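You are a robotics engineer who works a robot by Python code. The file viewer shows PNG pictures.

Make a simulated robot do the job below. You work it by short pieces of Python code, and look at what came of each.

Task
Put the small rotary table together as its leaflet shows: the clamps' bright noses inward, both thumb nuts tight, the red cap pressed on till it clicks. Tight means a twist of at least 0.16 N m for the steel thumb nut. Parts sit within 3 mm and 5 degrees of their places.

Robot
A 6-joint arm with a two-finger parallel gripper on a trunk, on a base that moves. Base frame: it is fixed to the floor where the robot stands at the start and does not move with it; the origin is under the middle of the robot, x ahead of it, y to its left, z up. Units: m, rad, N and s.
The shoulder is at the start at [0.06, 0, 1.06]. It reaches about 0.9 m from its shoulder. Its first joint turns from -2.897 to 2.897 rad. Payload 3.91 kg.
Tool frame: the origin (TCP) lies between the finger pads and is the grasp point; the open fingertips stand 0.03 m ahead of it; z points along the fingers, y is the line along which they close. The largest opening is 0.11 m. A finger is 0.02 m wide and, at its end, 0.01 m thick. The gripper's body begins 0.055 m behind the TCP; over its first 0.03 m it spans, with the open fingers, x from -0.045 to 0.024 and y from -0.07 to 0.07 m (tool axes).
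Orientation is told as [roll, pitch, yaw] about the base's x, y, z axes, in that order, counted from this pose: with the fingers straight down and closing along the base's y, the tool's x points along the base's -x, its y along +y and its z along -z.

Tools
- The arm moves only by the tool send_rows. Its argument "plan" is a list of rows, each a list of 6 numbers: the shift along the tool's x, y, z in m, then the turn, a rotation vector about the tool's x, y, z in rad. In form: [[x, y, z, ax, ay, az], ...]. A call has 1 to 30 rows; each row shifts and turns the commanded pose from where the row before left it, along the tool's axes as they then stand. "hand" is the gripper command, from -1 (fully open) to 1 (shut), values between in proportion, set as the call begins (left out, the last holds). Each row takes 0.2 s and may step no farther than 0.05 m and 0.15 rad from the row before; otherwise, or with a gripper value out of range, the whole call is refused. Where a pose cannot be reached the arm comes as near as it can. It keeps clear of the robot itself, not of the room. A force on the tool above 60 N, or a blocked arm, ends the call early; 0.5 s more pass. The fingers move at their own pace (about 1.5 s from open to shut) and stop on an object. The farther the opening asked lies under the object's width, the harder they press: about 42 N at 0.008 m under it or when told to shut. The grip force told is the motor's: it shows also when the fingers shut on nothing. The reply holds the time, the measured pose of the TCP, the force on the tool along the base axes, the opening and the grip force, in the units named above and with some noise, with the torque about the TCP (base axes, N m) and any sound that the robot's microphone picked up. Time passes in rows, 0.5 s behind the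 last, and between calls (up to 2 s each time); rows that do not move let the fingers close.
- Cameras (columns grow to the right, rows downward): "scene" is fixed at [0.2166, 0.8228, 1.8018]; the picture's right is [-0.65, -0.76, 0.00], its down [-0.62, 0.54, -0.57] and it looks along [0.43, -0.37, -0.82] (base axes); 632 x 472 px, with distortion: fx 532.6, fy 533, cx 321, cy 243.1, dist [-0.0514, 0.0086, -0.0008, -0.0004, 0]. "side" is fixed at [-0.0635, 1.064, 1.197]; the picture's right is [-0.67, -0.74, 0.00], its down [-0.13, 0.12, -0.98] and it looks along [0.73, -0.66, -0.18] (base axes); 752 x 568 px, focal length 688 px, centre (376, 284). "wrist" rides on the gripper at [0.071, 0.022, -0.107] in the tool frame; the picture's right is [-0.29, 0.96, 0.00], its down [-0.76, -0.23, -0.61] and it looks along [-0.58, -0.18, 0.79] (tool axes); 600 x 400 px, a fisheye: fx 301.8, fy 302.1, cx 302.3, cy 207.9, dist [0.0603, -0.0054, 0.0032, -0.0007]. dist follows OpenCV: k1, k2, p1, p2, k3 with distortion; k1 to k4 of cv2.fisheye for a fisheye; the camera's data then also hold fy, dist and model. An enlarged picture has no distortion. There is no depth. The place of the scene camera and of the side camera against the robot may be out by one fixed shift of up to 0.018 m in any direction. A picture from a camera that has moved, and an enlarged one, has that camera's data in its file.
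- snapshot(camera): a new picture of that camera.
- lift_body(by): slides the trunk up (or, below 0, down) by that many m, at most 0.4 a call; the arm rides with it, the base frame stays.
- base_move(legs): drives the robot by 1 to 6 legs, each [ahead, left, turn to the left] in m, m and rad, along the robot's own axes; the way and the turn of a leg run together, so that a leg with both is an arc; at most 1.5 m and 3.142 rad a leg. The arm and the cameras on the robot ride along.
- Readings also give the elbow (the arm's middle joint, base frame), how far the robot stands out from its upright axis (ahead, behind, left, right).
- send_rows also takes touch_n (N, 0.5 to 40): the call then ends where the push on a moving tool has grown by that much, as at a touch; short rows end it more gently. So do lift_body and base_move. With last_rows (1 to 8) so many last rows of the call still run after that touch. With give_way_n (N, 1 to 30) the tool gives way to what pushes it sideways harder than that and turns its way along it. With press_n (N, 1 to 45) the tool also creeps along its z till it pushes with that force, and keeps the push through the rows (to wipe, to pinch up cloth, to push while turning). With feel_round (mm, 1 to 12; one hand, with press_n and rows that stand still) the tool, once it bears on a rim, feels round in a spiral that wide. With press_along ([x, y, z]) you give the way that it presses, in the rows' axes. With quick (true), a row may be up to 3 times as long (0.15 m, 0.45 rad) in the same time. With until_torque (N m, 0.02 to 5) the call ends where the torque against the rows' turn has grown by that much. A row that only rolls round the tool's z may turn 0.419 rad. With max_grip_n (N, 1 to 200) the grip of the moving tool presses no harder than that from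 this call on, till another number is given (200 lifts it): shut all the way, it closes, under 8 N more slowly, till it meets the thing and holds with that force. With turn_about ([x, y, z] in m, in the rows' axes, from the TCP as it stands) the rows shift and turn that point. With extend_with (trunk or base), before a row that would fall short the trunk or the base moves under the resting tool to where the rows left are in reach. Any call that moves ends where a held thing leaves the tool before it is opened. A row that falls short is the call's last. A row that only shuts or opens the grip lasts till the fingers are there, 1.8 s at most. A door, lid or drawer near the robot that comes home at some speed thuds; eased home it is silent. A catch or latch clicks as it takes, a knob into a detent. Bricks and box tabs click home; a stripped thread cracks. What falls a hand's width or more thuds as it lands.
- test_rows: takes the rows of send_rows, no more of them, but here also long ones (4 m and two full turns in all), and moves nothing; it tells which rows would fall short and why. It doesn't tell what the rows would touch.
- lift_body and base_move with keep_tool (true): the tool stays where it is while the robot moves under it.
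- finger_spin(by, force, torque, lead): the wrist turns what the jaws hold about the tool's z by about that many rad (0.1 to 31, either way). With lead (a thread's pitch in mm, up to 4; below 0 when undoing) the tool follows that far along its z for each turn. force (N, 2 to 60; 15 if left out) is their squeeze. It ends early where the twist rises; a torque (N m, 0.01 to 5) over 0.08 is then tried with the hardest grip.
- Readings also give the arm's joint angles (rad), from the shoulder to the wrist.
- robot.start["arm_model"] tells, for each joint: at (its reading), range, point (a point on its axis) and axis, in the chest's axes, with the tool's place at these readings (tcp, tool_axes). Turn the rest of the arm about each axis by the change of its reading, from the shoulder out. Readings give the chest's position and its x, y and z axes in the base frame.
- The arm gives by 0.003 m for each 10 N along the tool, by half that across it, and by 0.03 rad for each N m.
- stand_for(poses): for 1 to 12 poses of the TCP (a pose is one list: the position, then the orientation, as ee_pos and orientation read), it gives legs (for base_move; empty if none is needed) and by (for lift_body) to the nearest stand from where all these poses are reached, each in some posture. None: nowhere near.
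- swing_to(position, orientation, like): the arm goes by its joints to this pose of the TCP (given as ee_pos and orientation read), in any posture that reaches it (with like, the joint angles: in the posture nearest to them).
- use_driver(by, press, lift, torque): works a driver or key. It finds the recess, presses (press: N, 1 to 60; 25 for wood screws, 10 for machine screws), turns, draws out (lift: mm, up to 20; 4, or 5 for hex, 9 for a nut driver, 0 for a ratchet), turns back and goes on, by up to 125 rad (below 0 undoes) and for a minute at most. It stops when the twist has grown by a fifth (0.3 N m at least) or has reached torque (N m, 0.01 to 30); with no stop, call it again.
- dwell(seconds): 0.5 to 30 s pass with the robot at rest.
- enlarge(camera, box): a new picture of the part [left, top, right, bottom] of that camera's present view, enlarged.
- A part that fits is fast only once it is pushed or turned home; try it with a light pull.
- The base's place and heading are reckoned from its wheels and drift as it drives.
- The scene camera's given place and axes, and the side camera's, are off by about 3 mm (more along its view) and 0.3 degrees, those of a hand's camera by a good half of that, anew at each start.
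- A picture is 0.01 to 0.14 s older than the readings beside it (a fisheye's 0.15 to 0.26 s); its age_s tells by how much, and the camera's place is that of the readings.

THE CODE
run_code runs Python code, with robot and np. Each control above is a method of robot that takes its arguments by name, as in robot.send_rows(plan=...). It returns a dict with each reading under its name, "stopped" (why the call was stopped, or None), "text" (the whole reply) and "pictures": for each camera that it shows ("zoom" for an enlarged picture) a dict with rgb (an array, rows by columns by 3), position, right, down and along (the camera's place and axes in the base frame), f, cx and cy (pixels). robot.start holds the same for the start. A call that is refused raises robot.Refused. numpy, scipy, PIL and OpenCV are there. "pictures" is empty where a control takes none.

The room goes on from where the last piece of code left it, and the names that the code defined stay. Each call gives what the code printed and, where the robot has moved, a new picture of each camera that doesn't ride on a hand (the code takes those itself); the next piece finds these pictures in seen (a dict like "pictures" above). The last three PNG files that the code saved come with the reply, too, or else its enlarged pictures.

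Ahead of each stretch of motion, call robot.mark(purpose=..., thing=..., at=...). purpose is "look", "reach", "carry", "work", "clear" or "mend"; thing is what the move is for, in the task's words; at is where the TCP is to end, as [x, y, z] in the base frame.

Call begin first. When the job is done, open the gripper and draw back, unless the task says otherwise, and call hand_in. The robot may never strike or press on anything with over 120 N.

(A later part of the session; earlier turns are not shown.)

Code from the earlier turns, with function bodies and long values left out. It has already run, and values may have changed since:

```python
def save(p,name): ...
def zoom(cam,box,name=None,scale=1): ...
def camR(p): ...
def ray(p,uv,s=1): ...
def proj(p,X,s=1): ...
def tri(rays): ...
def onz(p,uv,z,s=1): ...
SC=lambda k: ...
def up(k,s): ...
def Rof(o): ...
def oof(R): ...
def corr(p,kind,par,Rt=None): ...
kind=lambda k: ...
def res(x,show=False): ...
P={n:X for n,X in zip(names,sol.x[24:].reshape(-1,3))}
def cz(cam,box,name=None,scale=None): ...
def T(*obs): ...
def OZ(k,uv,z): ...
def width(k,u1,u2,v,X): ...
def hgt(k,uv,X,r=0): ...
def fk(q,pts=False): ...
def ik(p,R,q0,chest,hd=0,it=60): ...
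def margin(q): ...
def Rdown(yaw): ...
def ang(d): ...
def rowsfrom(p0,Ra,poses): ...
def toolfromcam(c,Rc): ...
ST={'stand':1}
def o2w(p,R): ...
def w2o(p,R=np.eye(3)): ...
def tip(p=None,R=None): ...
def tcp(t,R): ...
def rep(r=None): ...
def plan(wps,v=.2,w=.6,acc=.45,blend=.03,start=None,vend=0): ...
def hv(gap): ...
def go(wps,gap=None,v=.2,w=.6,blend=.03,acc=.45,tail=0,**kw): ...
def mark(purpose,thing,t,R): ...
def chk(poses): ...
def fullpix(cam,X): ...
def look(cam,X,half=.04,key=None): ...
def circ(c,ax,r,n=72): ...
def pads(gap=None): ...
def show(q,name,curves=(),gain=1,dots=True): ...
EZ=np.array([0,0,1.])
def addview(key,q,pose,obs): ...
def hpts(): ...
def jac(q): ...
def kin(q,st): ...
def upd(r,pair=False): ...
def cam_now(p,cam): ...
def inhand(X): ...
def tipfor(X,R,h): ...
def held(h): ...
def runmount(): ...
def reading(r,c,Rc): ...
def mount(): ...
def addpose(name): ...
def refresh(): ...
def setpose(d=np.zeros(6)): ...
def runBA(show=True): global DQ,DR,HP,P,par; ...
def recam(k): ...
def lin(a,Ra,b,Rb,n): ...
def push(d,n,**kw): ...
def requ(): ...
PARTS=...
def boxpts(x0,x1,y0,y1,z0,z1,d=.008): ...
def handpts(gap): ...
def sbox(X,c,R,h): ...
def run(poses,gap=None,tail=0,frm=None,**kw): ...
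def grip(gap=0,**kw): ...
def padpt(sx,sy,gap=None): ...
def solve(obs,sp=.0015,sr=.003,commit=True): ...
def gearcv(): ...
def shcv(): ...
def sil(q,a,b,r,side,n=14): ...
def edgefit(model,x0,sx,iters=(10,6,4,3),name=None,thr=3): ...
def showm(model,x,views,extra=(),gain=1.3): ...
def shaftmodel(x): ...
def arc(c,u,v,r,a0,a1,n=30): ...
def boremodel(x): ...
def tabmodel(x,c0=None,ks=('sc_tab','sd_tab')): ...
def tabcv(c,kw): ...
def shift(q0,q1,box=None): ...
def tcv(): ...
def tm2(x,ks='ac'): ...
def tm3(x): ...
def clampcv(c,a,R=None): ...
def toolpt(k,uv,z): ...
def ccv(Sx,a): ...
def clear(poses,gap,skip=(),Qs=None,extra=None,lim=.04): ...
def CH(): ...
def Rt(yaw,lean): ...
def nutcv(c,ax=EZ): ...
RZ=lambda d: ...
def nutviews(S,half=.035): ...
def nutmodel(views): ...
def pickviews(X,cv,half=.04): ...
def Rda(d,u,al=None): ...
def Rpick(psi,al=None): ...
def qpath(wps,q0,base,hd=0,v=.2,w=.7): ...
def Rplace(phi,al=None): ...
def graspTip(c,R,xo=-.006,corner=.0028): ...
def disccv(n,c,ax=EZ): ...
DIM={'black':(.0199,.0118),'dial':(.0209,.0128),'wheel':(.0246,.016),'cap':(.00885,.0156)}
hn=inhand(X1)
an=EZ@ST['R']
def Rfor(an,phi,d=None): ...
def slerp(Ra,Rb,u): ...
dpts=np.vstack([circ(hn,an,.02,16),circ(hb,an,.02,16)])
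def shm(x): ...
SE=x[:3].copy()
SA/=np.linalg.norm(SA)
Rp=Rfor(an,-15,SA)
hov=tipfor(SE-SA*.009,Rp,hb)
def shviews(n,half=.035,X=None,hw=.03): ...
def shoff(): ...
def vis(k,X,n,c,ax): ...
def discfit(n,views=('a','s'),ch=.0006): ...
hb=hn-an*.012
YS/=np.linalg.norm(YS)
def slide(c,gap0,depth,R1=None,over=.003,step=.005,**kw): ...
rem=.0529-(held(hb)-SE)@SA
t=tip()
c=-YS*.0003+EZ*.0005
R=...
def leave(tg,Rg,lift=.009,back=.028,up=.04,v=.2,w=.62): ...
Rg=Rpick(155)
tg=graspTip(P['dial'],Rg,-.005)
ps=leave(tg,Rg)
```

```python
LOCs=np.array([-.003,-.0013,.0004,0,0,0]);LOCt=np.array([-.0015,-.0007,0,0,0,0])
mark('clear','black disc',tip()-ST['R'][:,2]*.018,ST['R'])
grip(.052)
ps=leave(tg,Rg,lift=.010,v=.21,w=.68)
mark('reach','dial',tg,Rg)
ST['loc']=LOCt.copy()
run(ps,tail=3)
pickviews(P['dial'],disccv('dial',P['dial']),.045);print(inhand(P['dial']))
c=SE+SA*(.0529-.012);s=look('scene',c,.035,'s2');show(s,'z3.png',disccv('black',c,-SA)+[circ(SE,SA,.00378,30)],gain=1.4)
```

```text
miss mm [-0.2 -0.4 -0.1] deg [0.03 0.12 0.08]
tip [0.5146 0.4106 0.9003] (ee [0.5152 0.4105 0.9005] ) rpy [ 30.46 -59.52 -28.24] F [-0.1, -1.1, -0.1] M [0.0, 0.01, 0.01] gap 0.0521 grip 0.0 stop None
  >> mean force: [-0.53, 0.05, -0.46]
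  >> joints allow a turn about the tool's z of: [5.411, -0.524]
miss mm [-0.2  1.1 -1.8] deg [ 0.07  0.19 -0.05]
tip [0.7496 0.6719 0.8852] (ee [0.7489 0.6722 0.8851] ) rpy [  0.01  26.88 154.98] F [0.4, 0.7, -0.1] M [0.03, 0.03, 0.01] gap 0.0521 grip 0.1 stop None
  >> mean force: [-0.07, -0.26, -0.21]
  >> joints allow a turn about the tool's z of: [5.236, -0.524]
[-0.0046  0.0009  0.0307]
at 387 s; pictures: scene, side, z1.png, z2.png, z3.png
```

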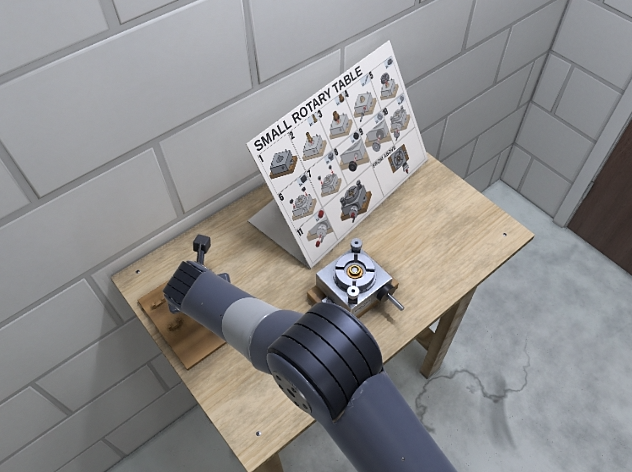

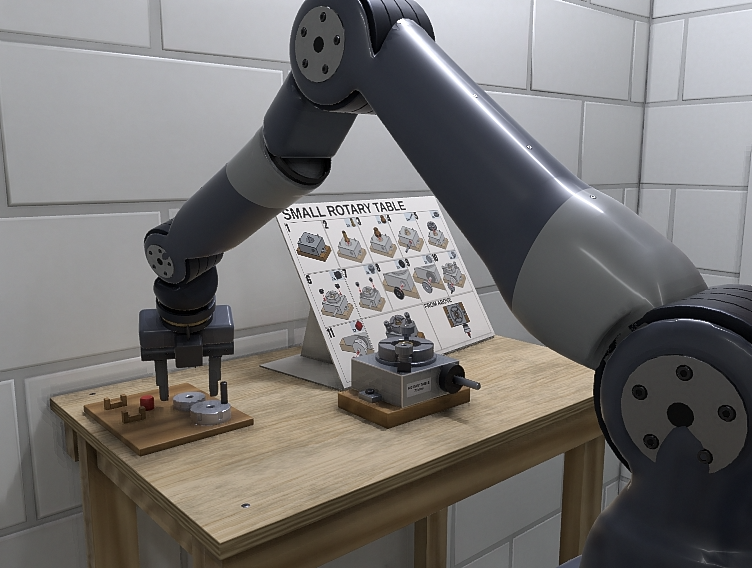

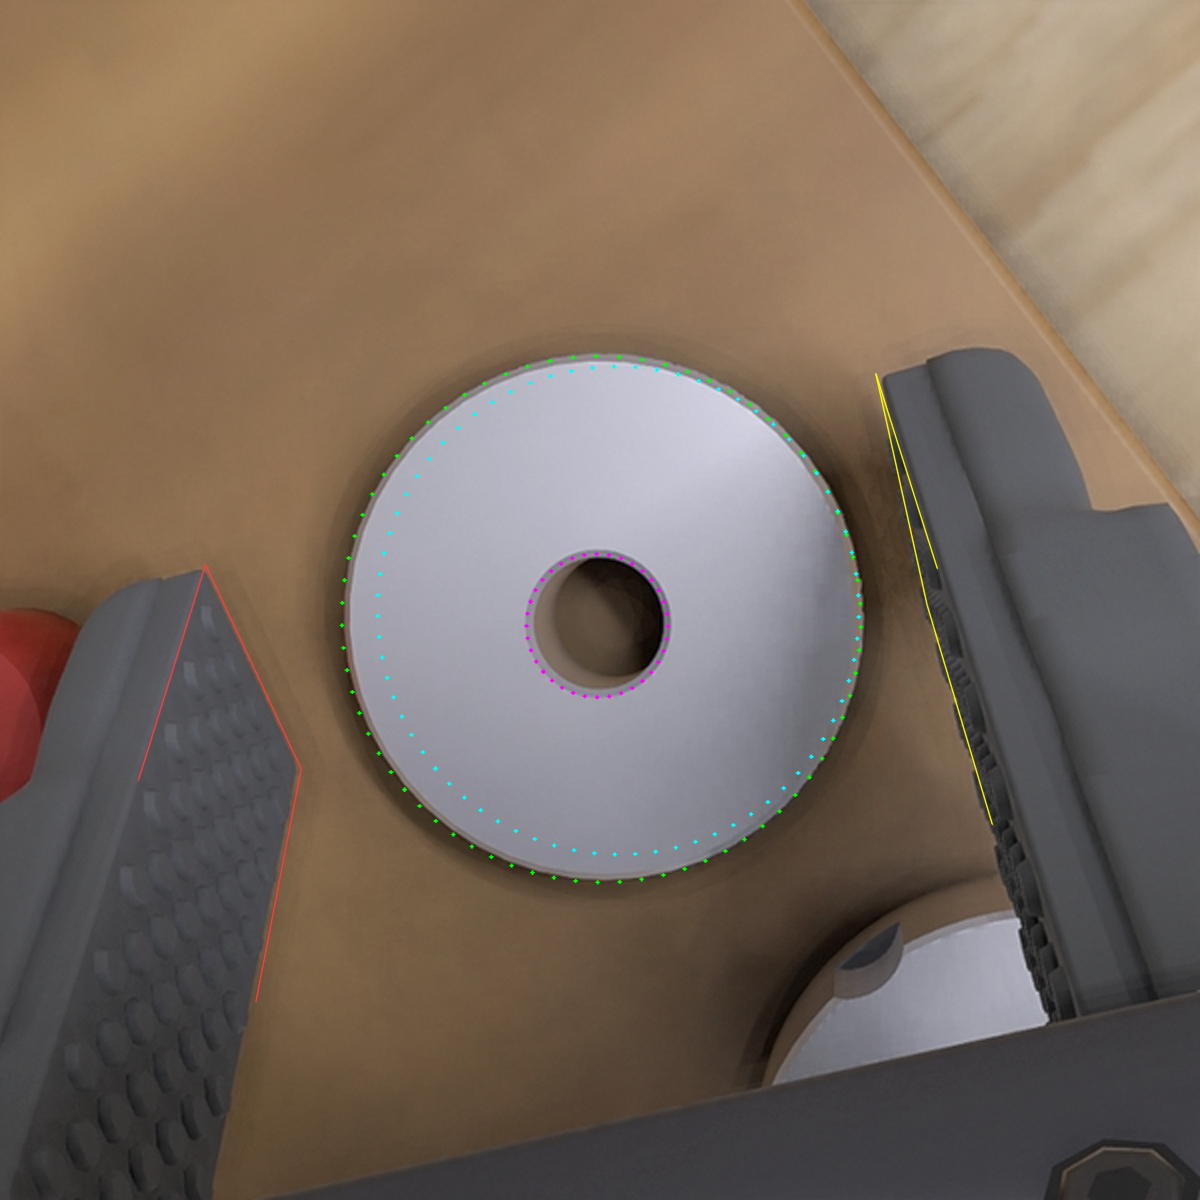

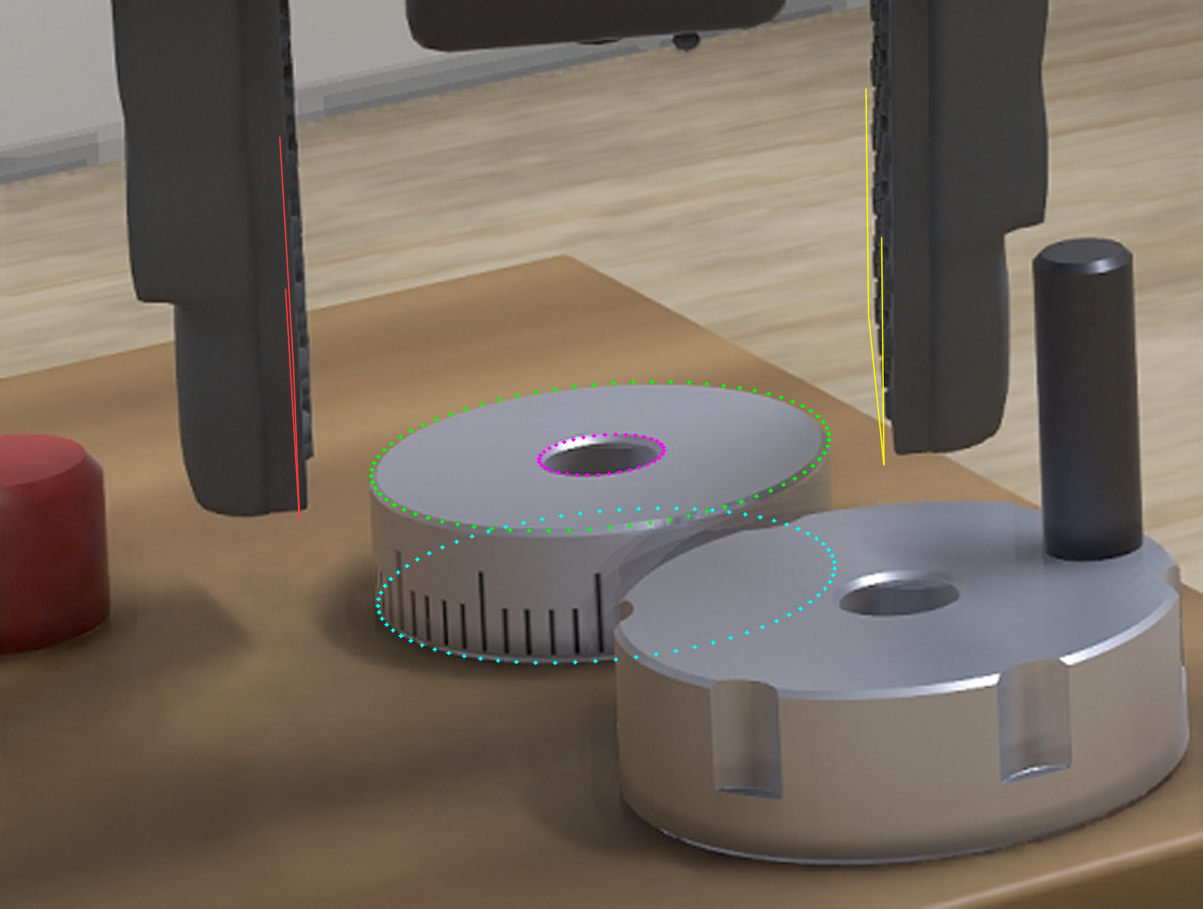

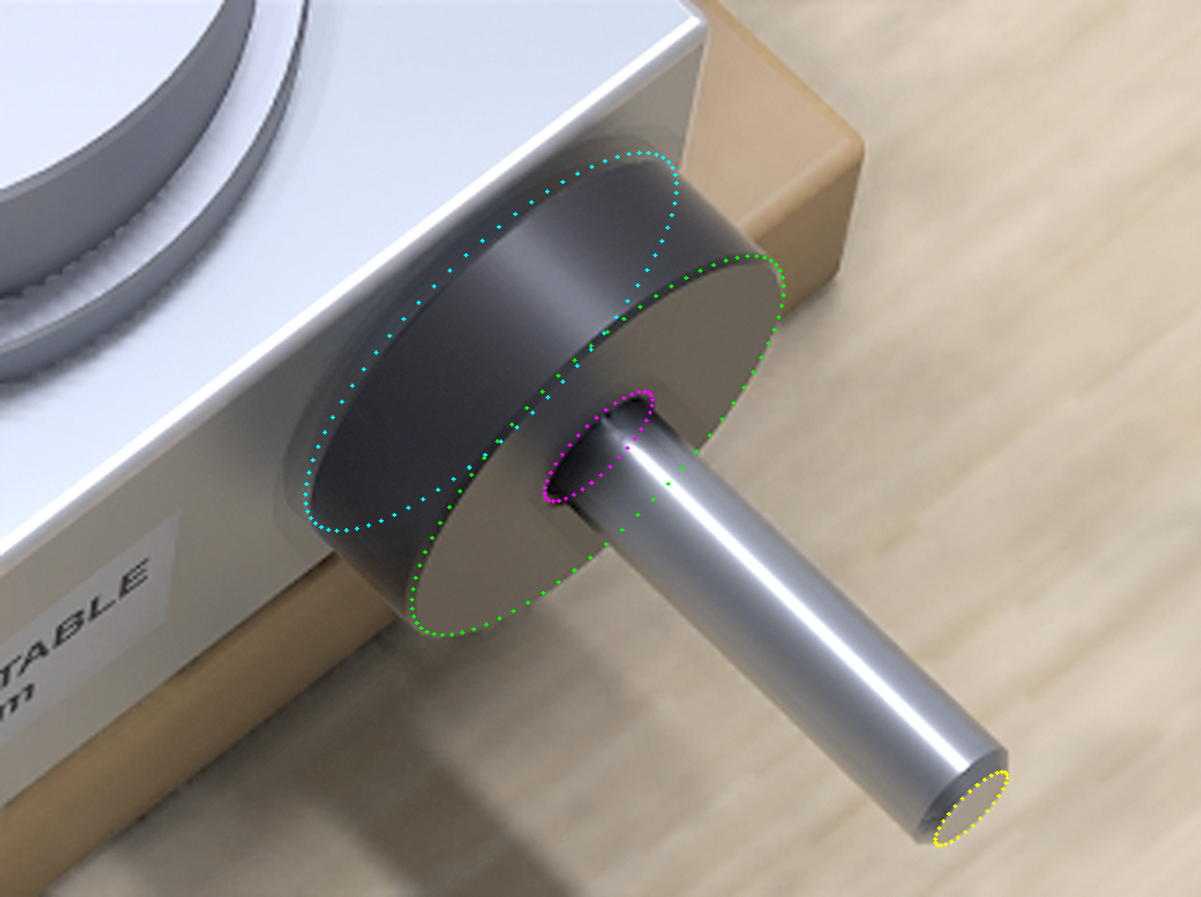

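```python
solve([('b','W',P['dial'],(598,623)),('a','H',padpt(-1,-1),(305,510),4),('a','H',padpt(-1,1),(896,454),4)])
pre=tg+[0,0,.01];miss=tip()-pre;print(miss*1e3)
go([(tg+.4*miss*np.array([1,1,.5]),Rg)],v=.04,acc=.12,tail=2,gap=.049)
pickviews(P['dial'],disccv('dial',P['dial']),.045);print(inhand(P['dial']))
```

```text
d mm/mrad [-0.2 -0.   0.9 -0.3  0.1  0.3] res [-1.1  0.2 -1.3 -0.2 -2.9  0.2] sd [0.2 0.2 0.3 2.9 3.  3. ]
tip [0.7494 0.6718 0.8861] rpy [  0.03  26.88 155.  ] loc [-1.7 -0.7  0.9 -0.8 -1.2  0.6]
[-0.4306  1.0964 -0.9223]
miss mm [1.3 0.2 0.1] deg [-0.04  0.2  -0.  ]
tip [0.7505 0.6713 0.8769] (ee [0.7503 0.6706 0.877 ] ) rpy [  0.05  26.94 155.02] F [-0.3, -0.3, -0.2] M [0.01, 0.01, 0.05] gap 0.0488 grip 0.1 stop None
  >> mean force: [0.34, 0.01, -0.05]
  >> joints allow a turn about the tool's z of: [5.236, -0.524]
[-0.0018  0.0008  0.0228]
at 388 s; pictures: scene, side, z1.png, z2.png, z3.png
```

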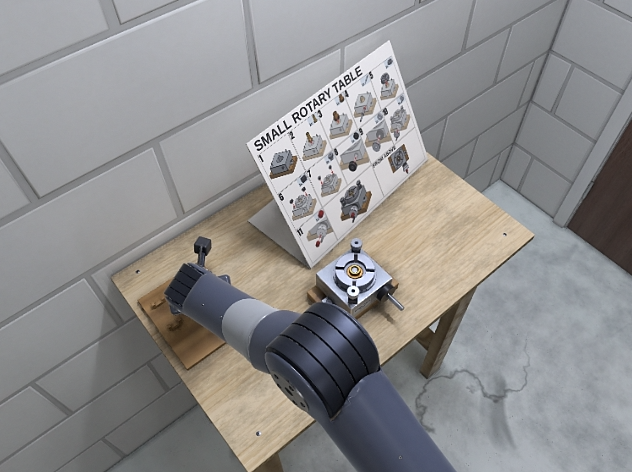

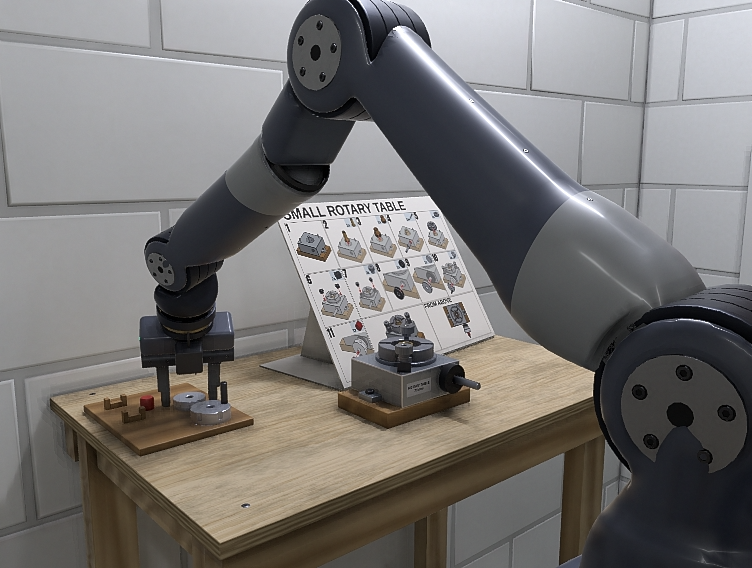

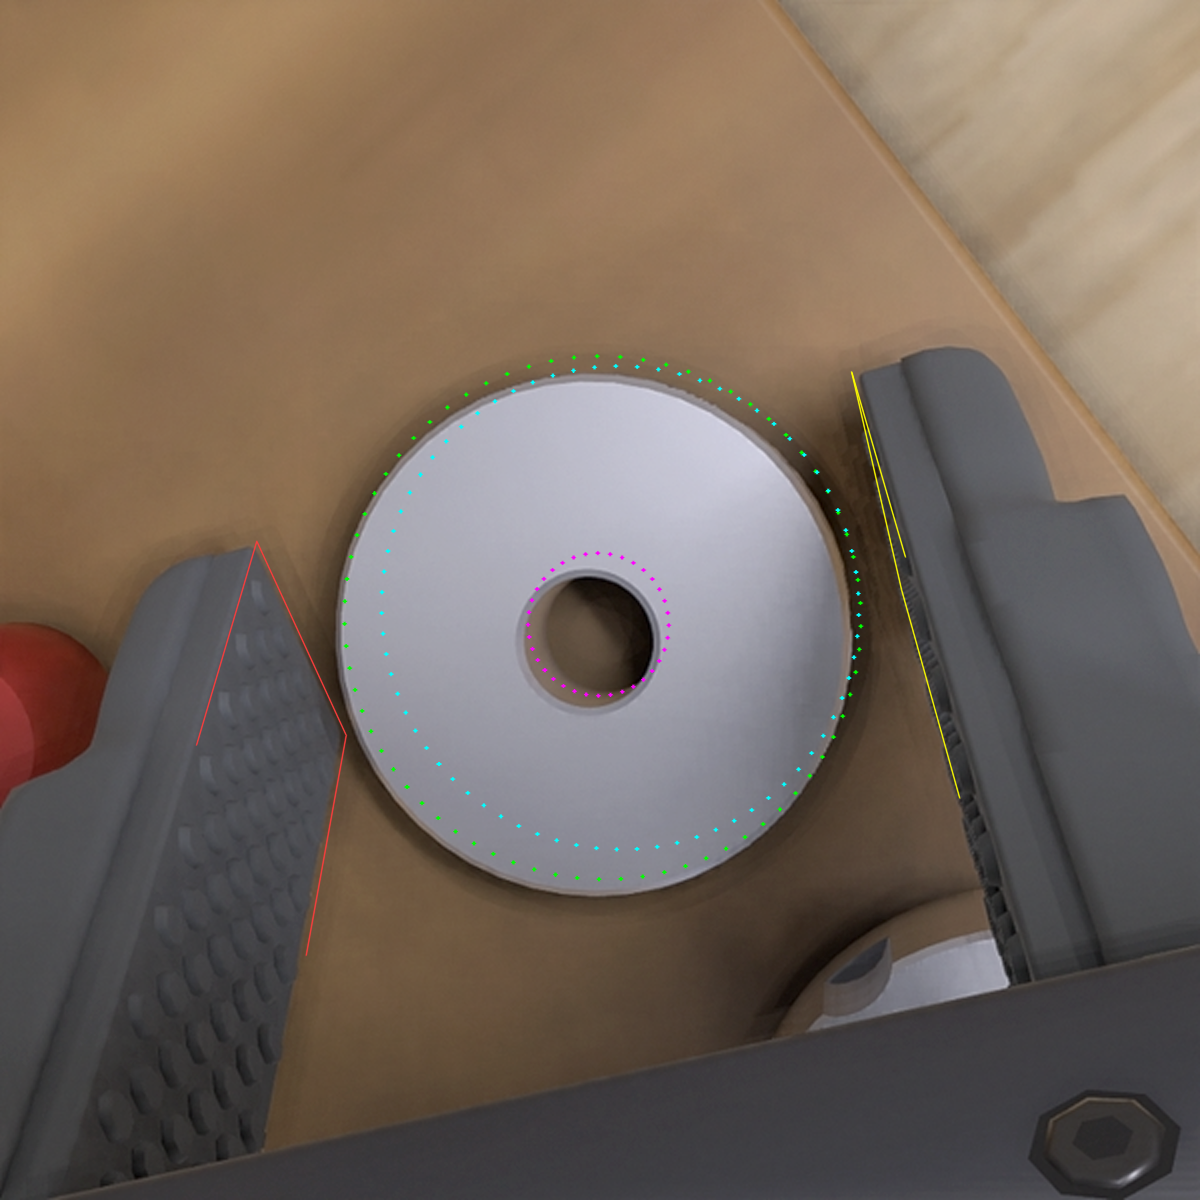

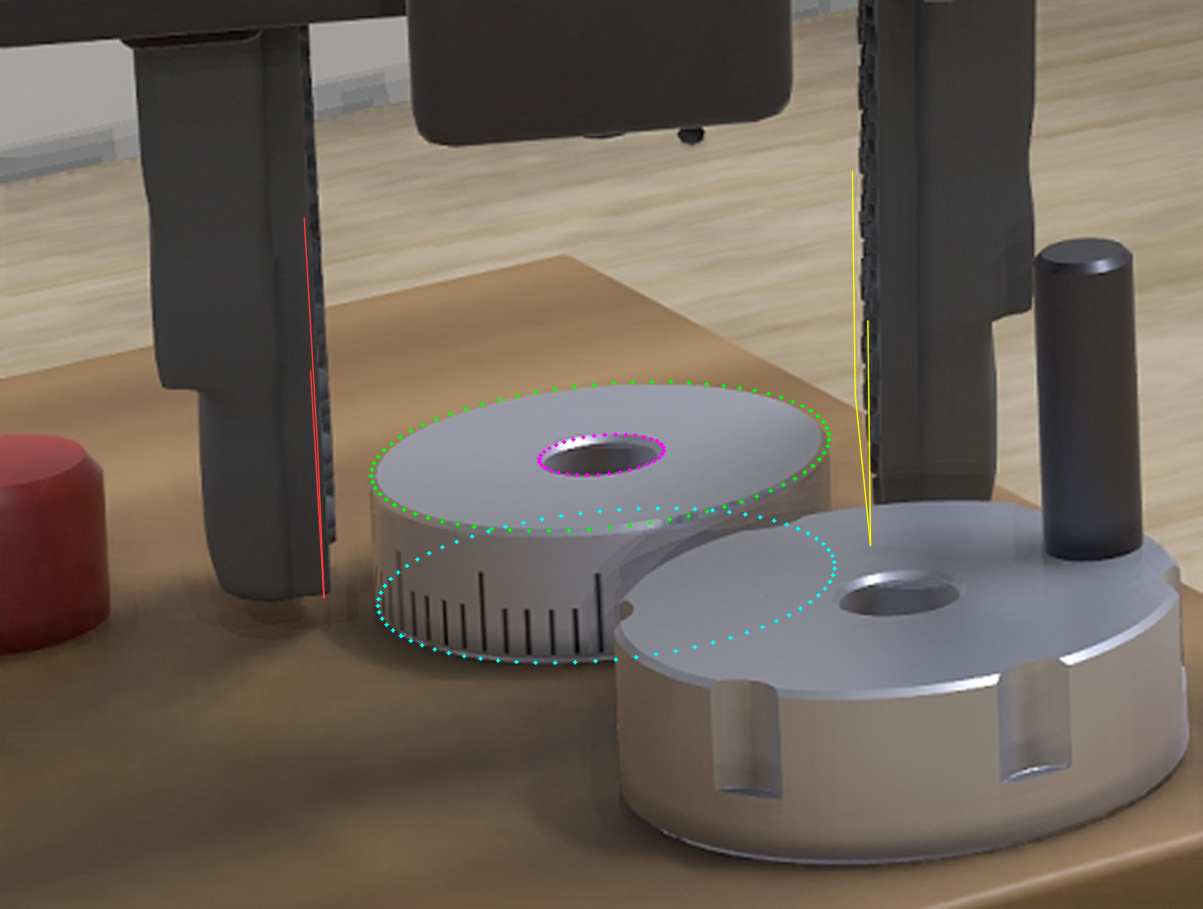

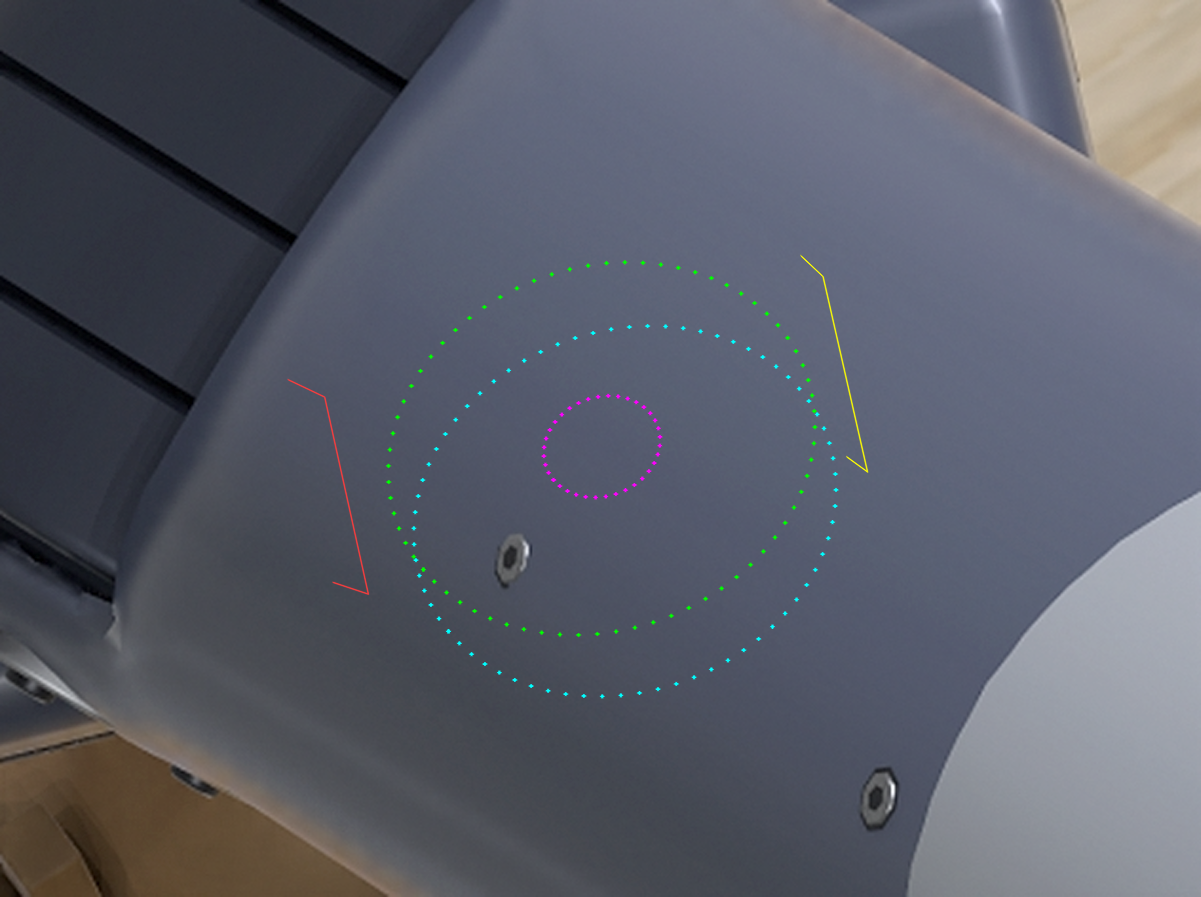

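```python
solve([('b','W',P['dial'],(588,641)),('a','H',padpt(-1,-1),(329,595),4)])
print(inhand(P['dial']))
grip(0)
pickviews(P['dial'],disccv('dial',P['dial']),.045)
```

```text
d mm/mrad [ 0.5 -1.3 -0.3  0.2 -0.1 -0.1] res [ 0.4 -0.2  1.4  0.1] sd [0.2 0.2 0.4 3.  3.  3. ]
tip [0.7511 0.6699 0.8766] rpy [  0.03  26.95 155.01] loc [-1.2 -2.   0.3  0.3 -2.9  0.2]
[-0.0026 -0.0002  0.0221]
miss mm [ 0.3  0.3 -0.5] deg [-0.3  -0.02  0.11]
tip [0.7512 0.6701 0.8764] (ee [0.7505 0.6701 0.8767] ) rpy [  0.14  27.   155.09] F [-0.6, -0.4, 1.9] M [0.0, 0.01, -0.01] gap 0.0407 grip 41.9 stop None
  >> mean force: [0.2, -0.02, 0.23]
  >> joints allow a turn about the tool's z of: [5.236, -0.524]
at 389 s; pictures: scene, side, z1.png, z2.png, z3.png
```

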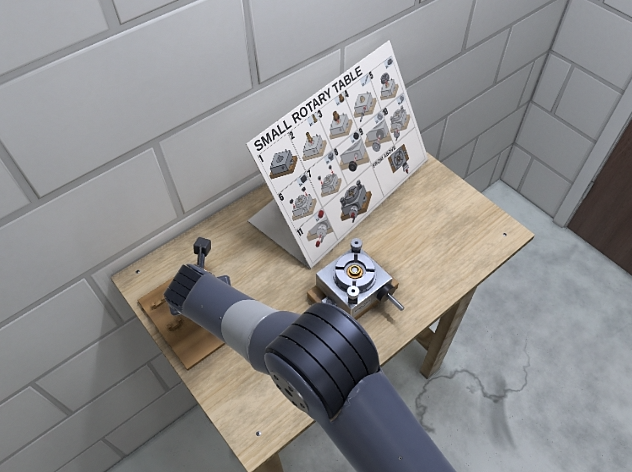

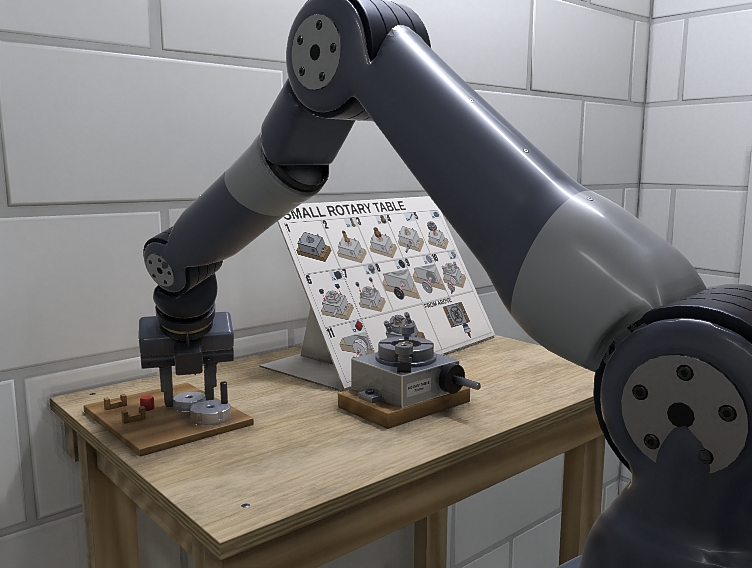

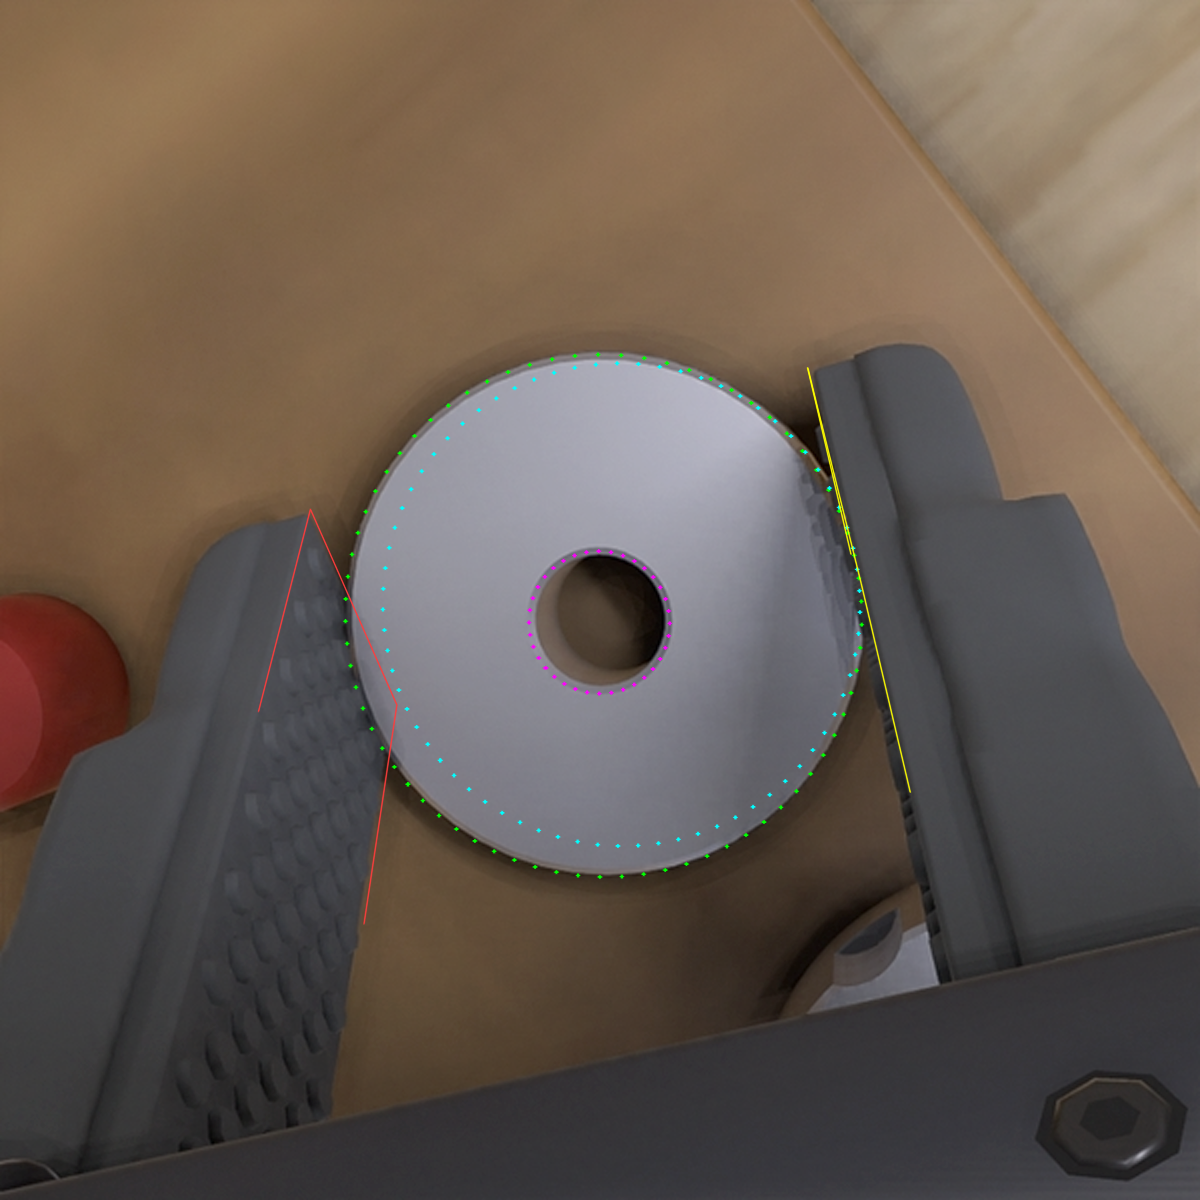

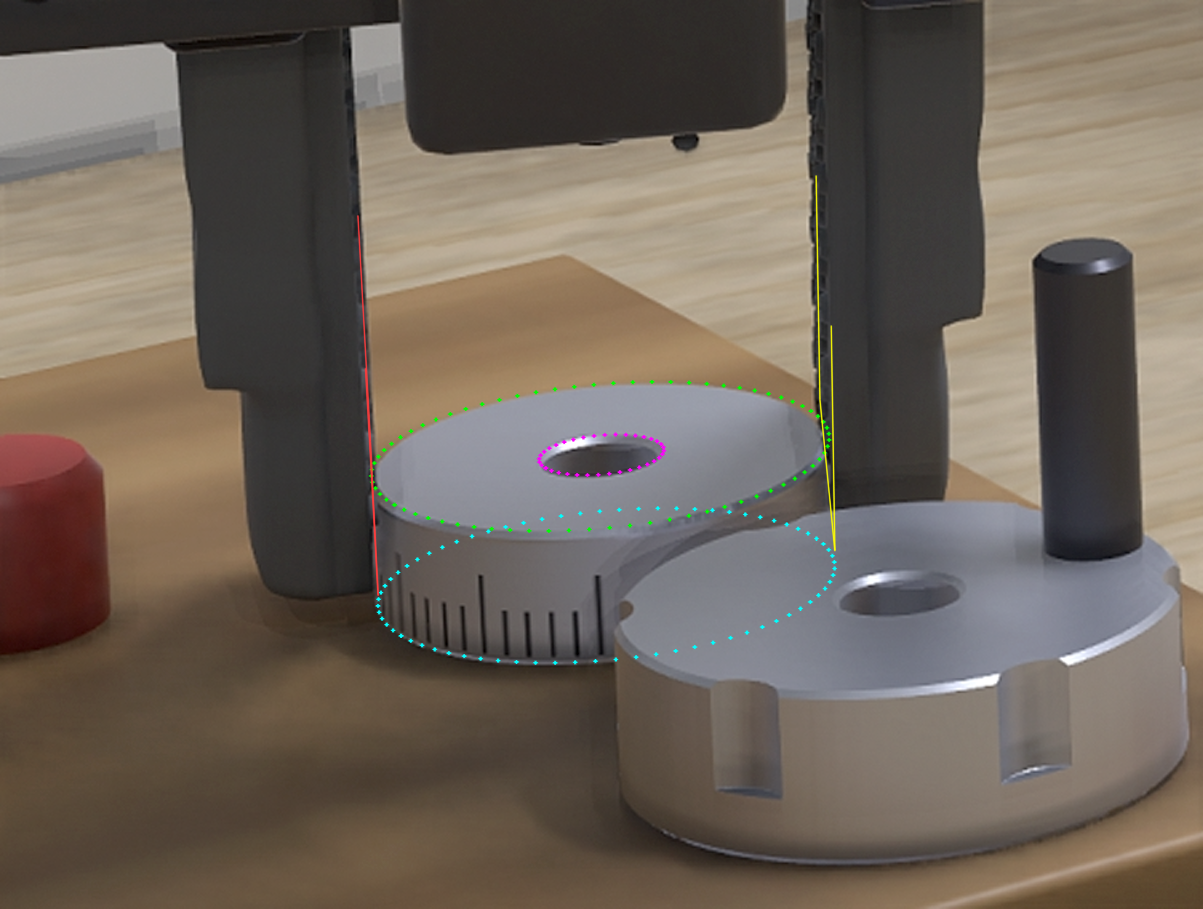

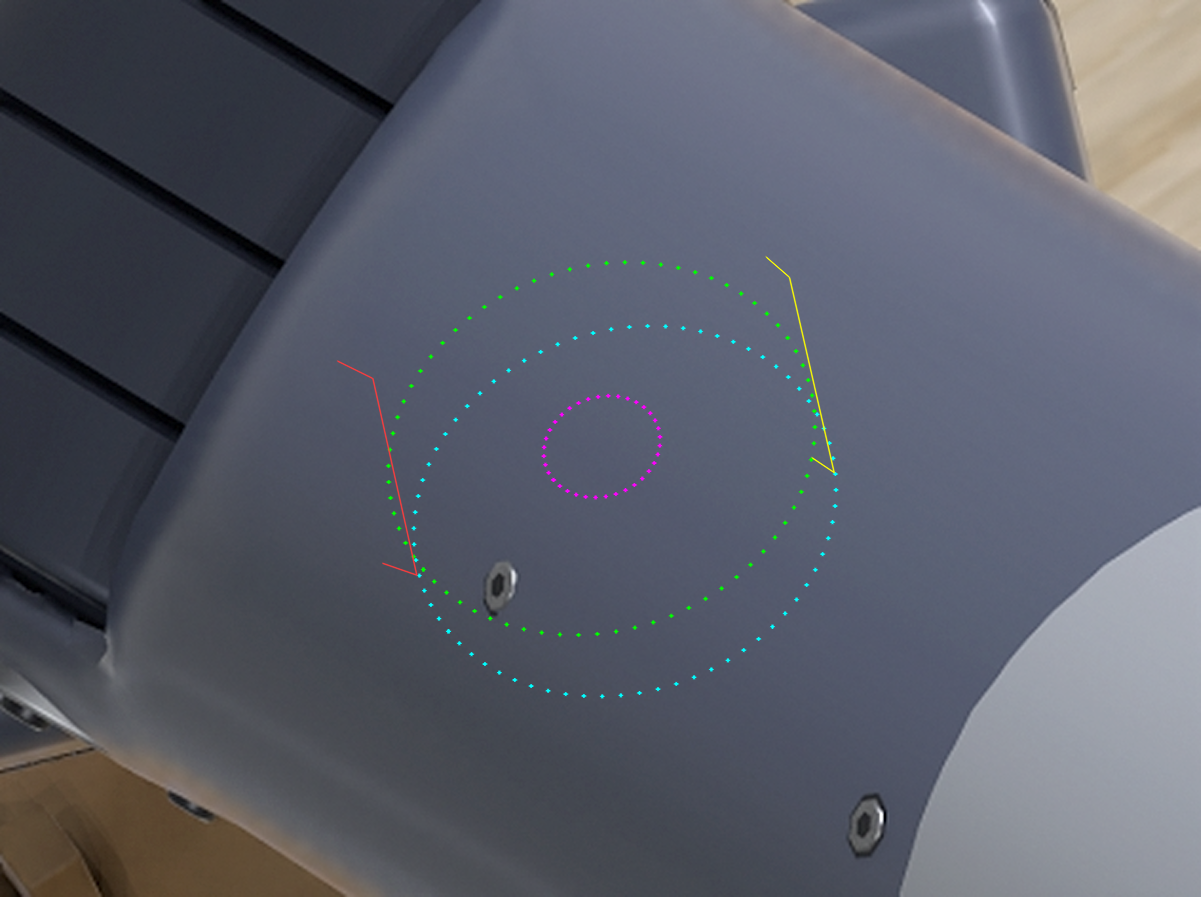

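```python
solve([('b','W',P['dial'],(600,621)),('a','H',padpt(-1,-1),(378,592),5)])
def prep(n,X,phi=-15,gap0=.009,aim=np.zeros(3)):
    global hn,an,hb,dpts,Rp,hov
    hn=inhand(X);an=EZ@ST['R'];hb=hn-an*DIM[n][1];print(hn,an);PARTS.pop(n,None)
    dpts=np.vstack([circ(hn,an,DIM[n][0],16),circ(hb,an,DIM[n][0],16)])
    Rp=Rfor(an,phi,SA);hov=tipfor(SE-SA*gap0+aim,Rp,hb);R=ST['R'];t0=tip()
    wps=[(t0+[0,0,.03],R),(np.array([t0[0]-.03,t0[1]-.015,.96]),slerp(R,Rp,.08)),(np.array([.53,.555,.985]),slerp(R,Rp,.6)),(hov+[-.012,.04,.025],slerp(R,Rp,.95)),(hov+[-.008,0,0],Rp),(hov,Rp)]
    return plan(wps,v=.21,w=.68,blend=.03)
DIM['dial']=(.02075,.0128)
PARTS['blackP']=(SE+SA*.047+EZ*.02,.012)
ps=prep('dial',P['dial'],aim=-EZ*.0007)
clear(ps,.041,extra=dpts,lim=.06)
rows=rowsfrom(ST['p'],ST['R'],ps);print(len(rows),np.linalg.norm(np.array(rows)[:,3:],axis=1).max(),np.linalg.norm(np.array(rows)[:,:3],axis=1).max())
```

```text
d mm/mrad [-0.   0.1  0.2 -0.1  0.   0. ] res [-0.1  0.  -0.3  0. ] sd [0.2 0.2 0.5 3.  3.  3. ]
tip [0.7512 0.6702 0.8766] rpy [  0.14  27.   155.1 ] loc [-1.  -1.4  0.6  3.5 -0.9 -1.1]
[-0.0026  0.0001  0.022 ] [ 0.4539  0.0022 -0.891 ]
rows 26 ik err 0.0 margin 0.33 max dq 0.13 q end [ 1.04  0.81  0.    2.02  1.82  1.01 -2.51]
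{'shaft': (9.3, 25), 'tray': (9.5, 0), 'cap': (13.5, 0), 'wheel': (14.0, 0), 'bench': (18.4, 0), 'handle': (19.0, 0), 'nutN': (21.8, 17), 'shaft2': (25.1, 25), 'cr2': (27.6, 0), 'clampN': (33.5, 18), 'housing': (37.9, 18), 'blackP': (44.0, 25), 'cr3': (46.5, 0), 'cr0': (49.7, 0), 'table': (50.9, 18), 'flange': (53.5, 18)}
26 0.13269829730783697 0.035225191119751656
at 389 s; pictures: none, as the robot has not moved
```

```python
mark('carry','dial',hov+SA*.05,Rp)
ST['loc']=LOCs.copy()
run(ps,tail=4)
shviews('dial');shoff()
```

```text
miss mm [-0.5  1.5  1.8] deg [ 0.02 -0.06 -0.44]
tip [0.4537 0.4127 0.9028] (ee [0.4531 0.4123 0.9023] ) rpy [ 30.58 -59.38 -28.4 ] F [-0.7, 0.4, -1.0] M [0.03, 0.0, 0.04] gap 0.0407 grip 42.2 stop None
  >> mean force: [-0.06, -0.16, -0.3]
  >> joints allow a turn about the tool's z of: [5.411, -0.349]
along,left,up mm [-9.53  1.29  1.18] tilt deg [-0.26  0.04]
at 396 s; pictures: scene, side, z1.png, z2.png, z3.png
```

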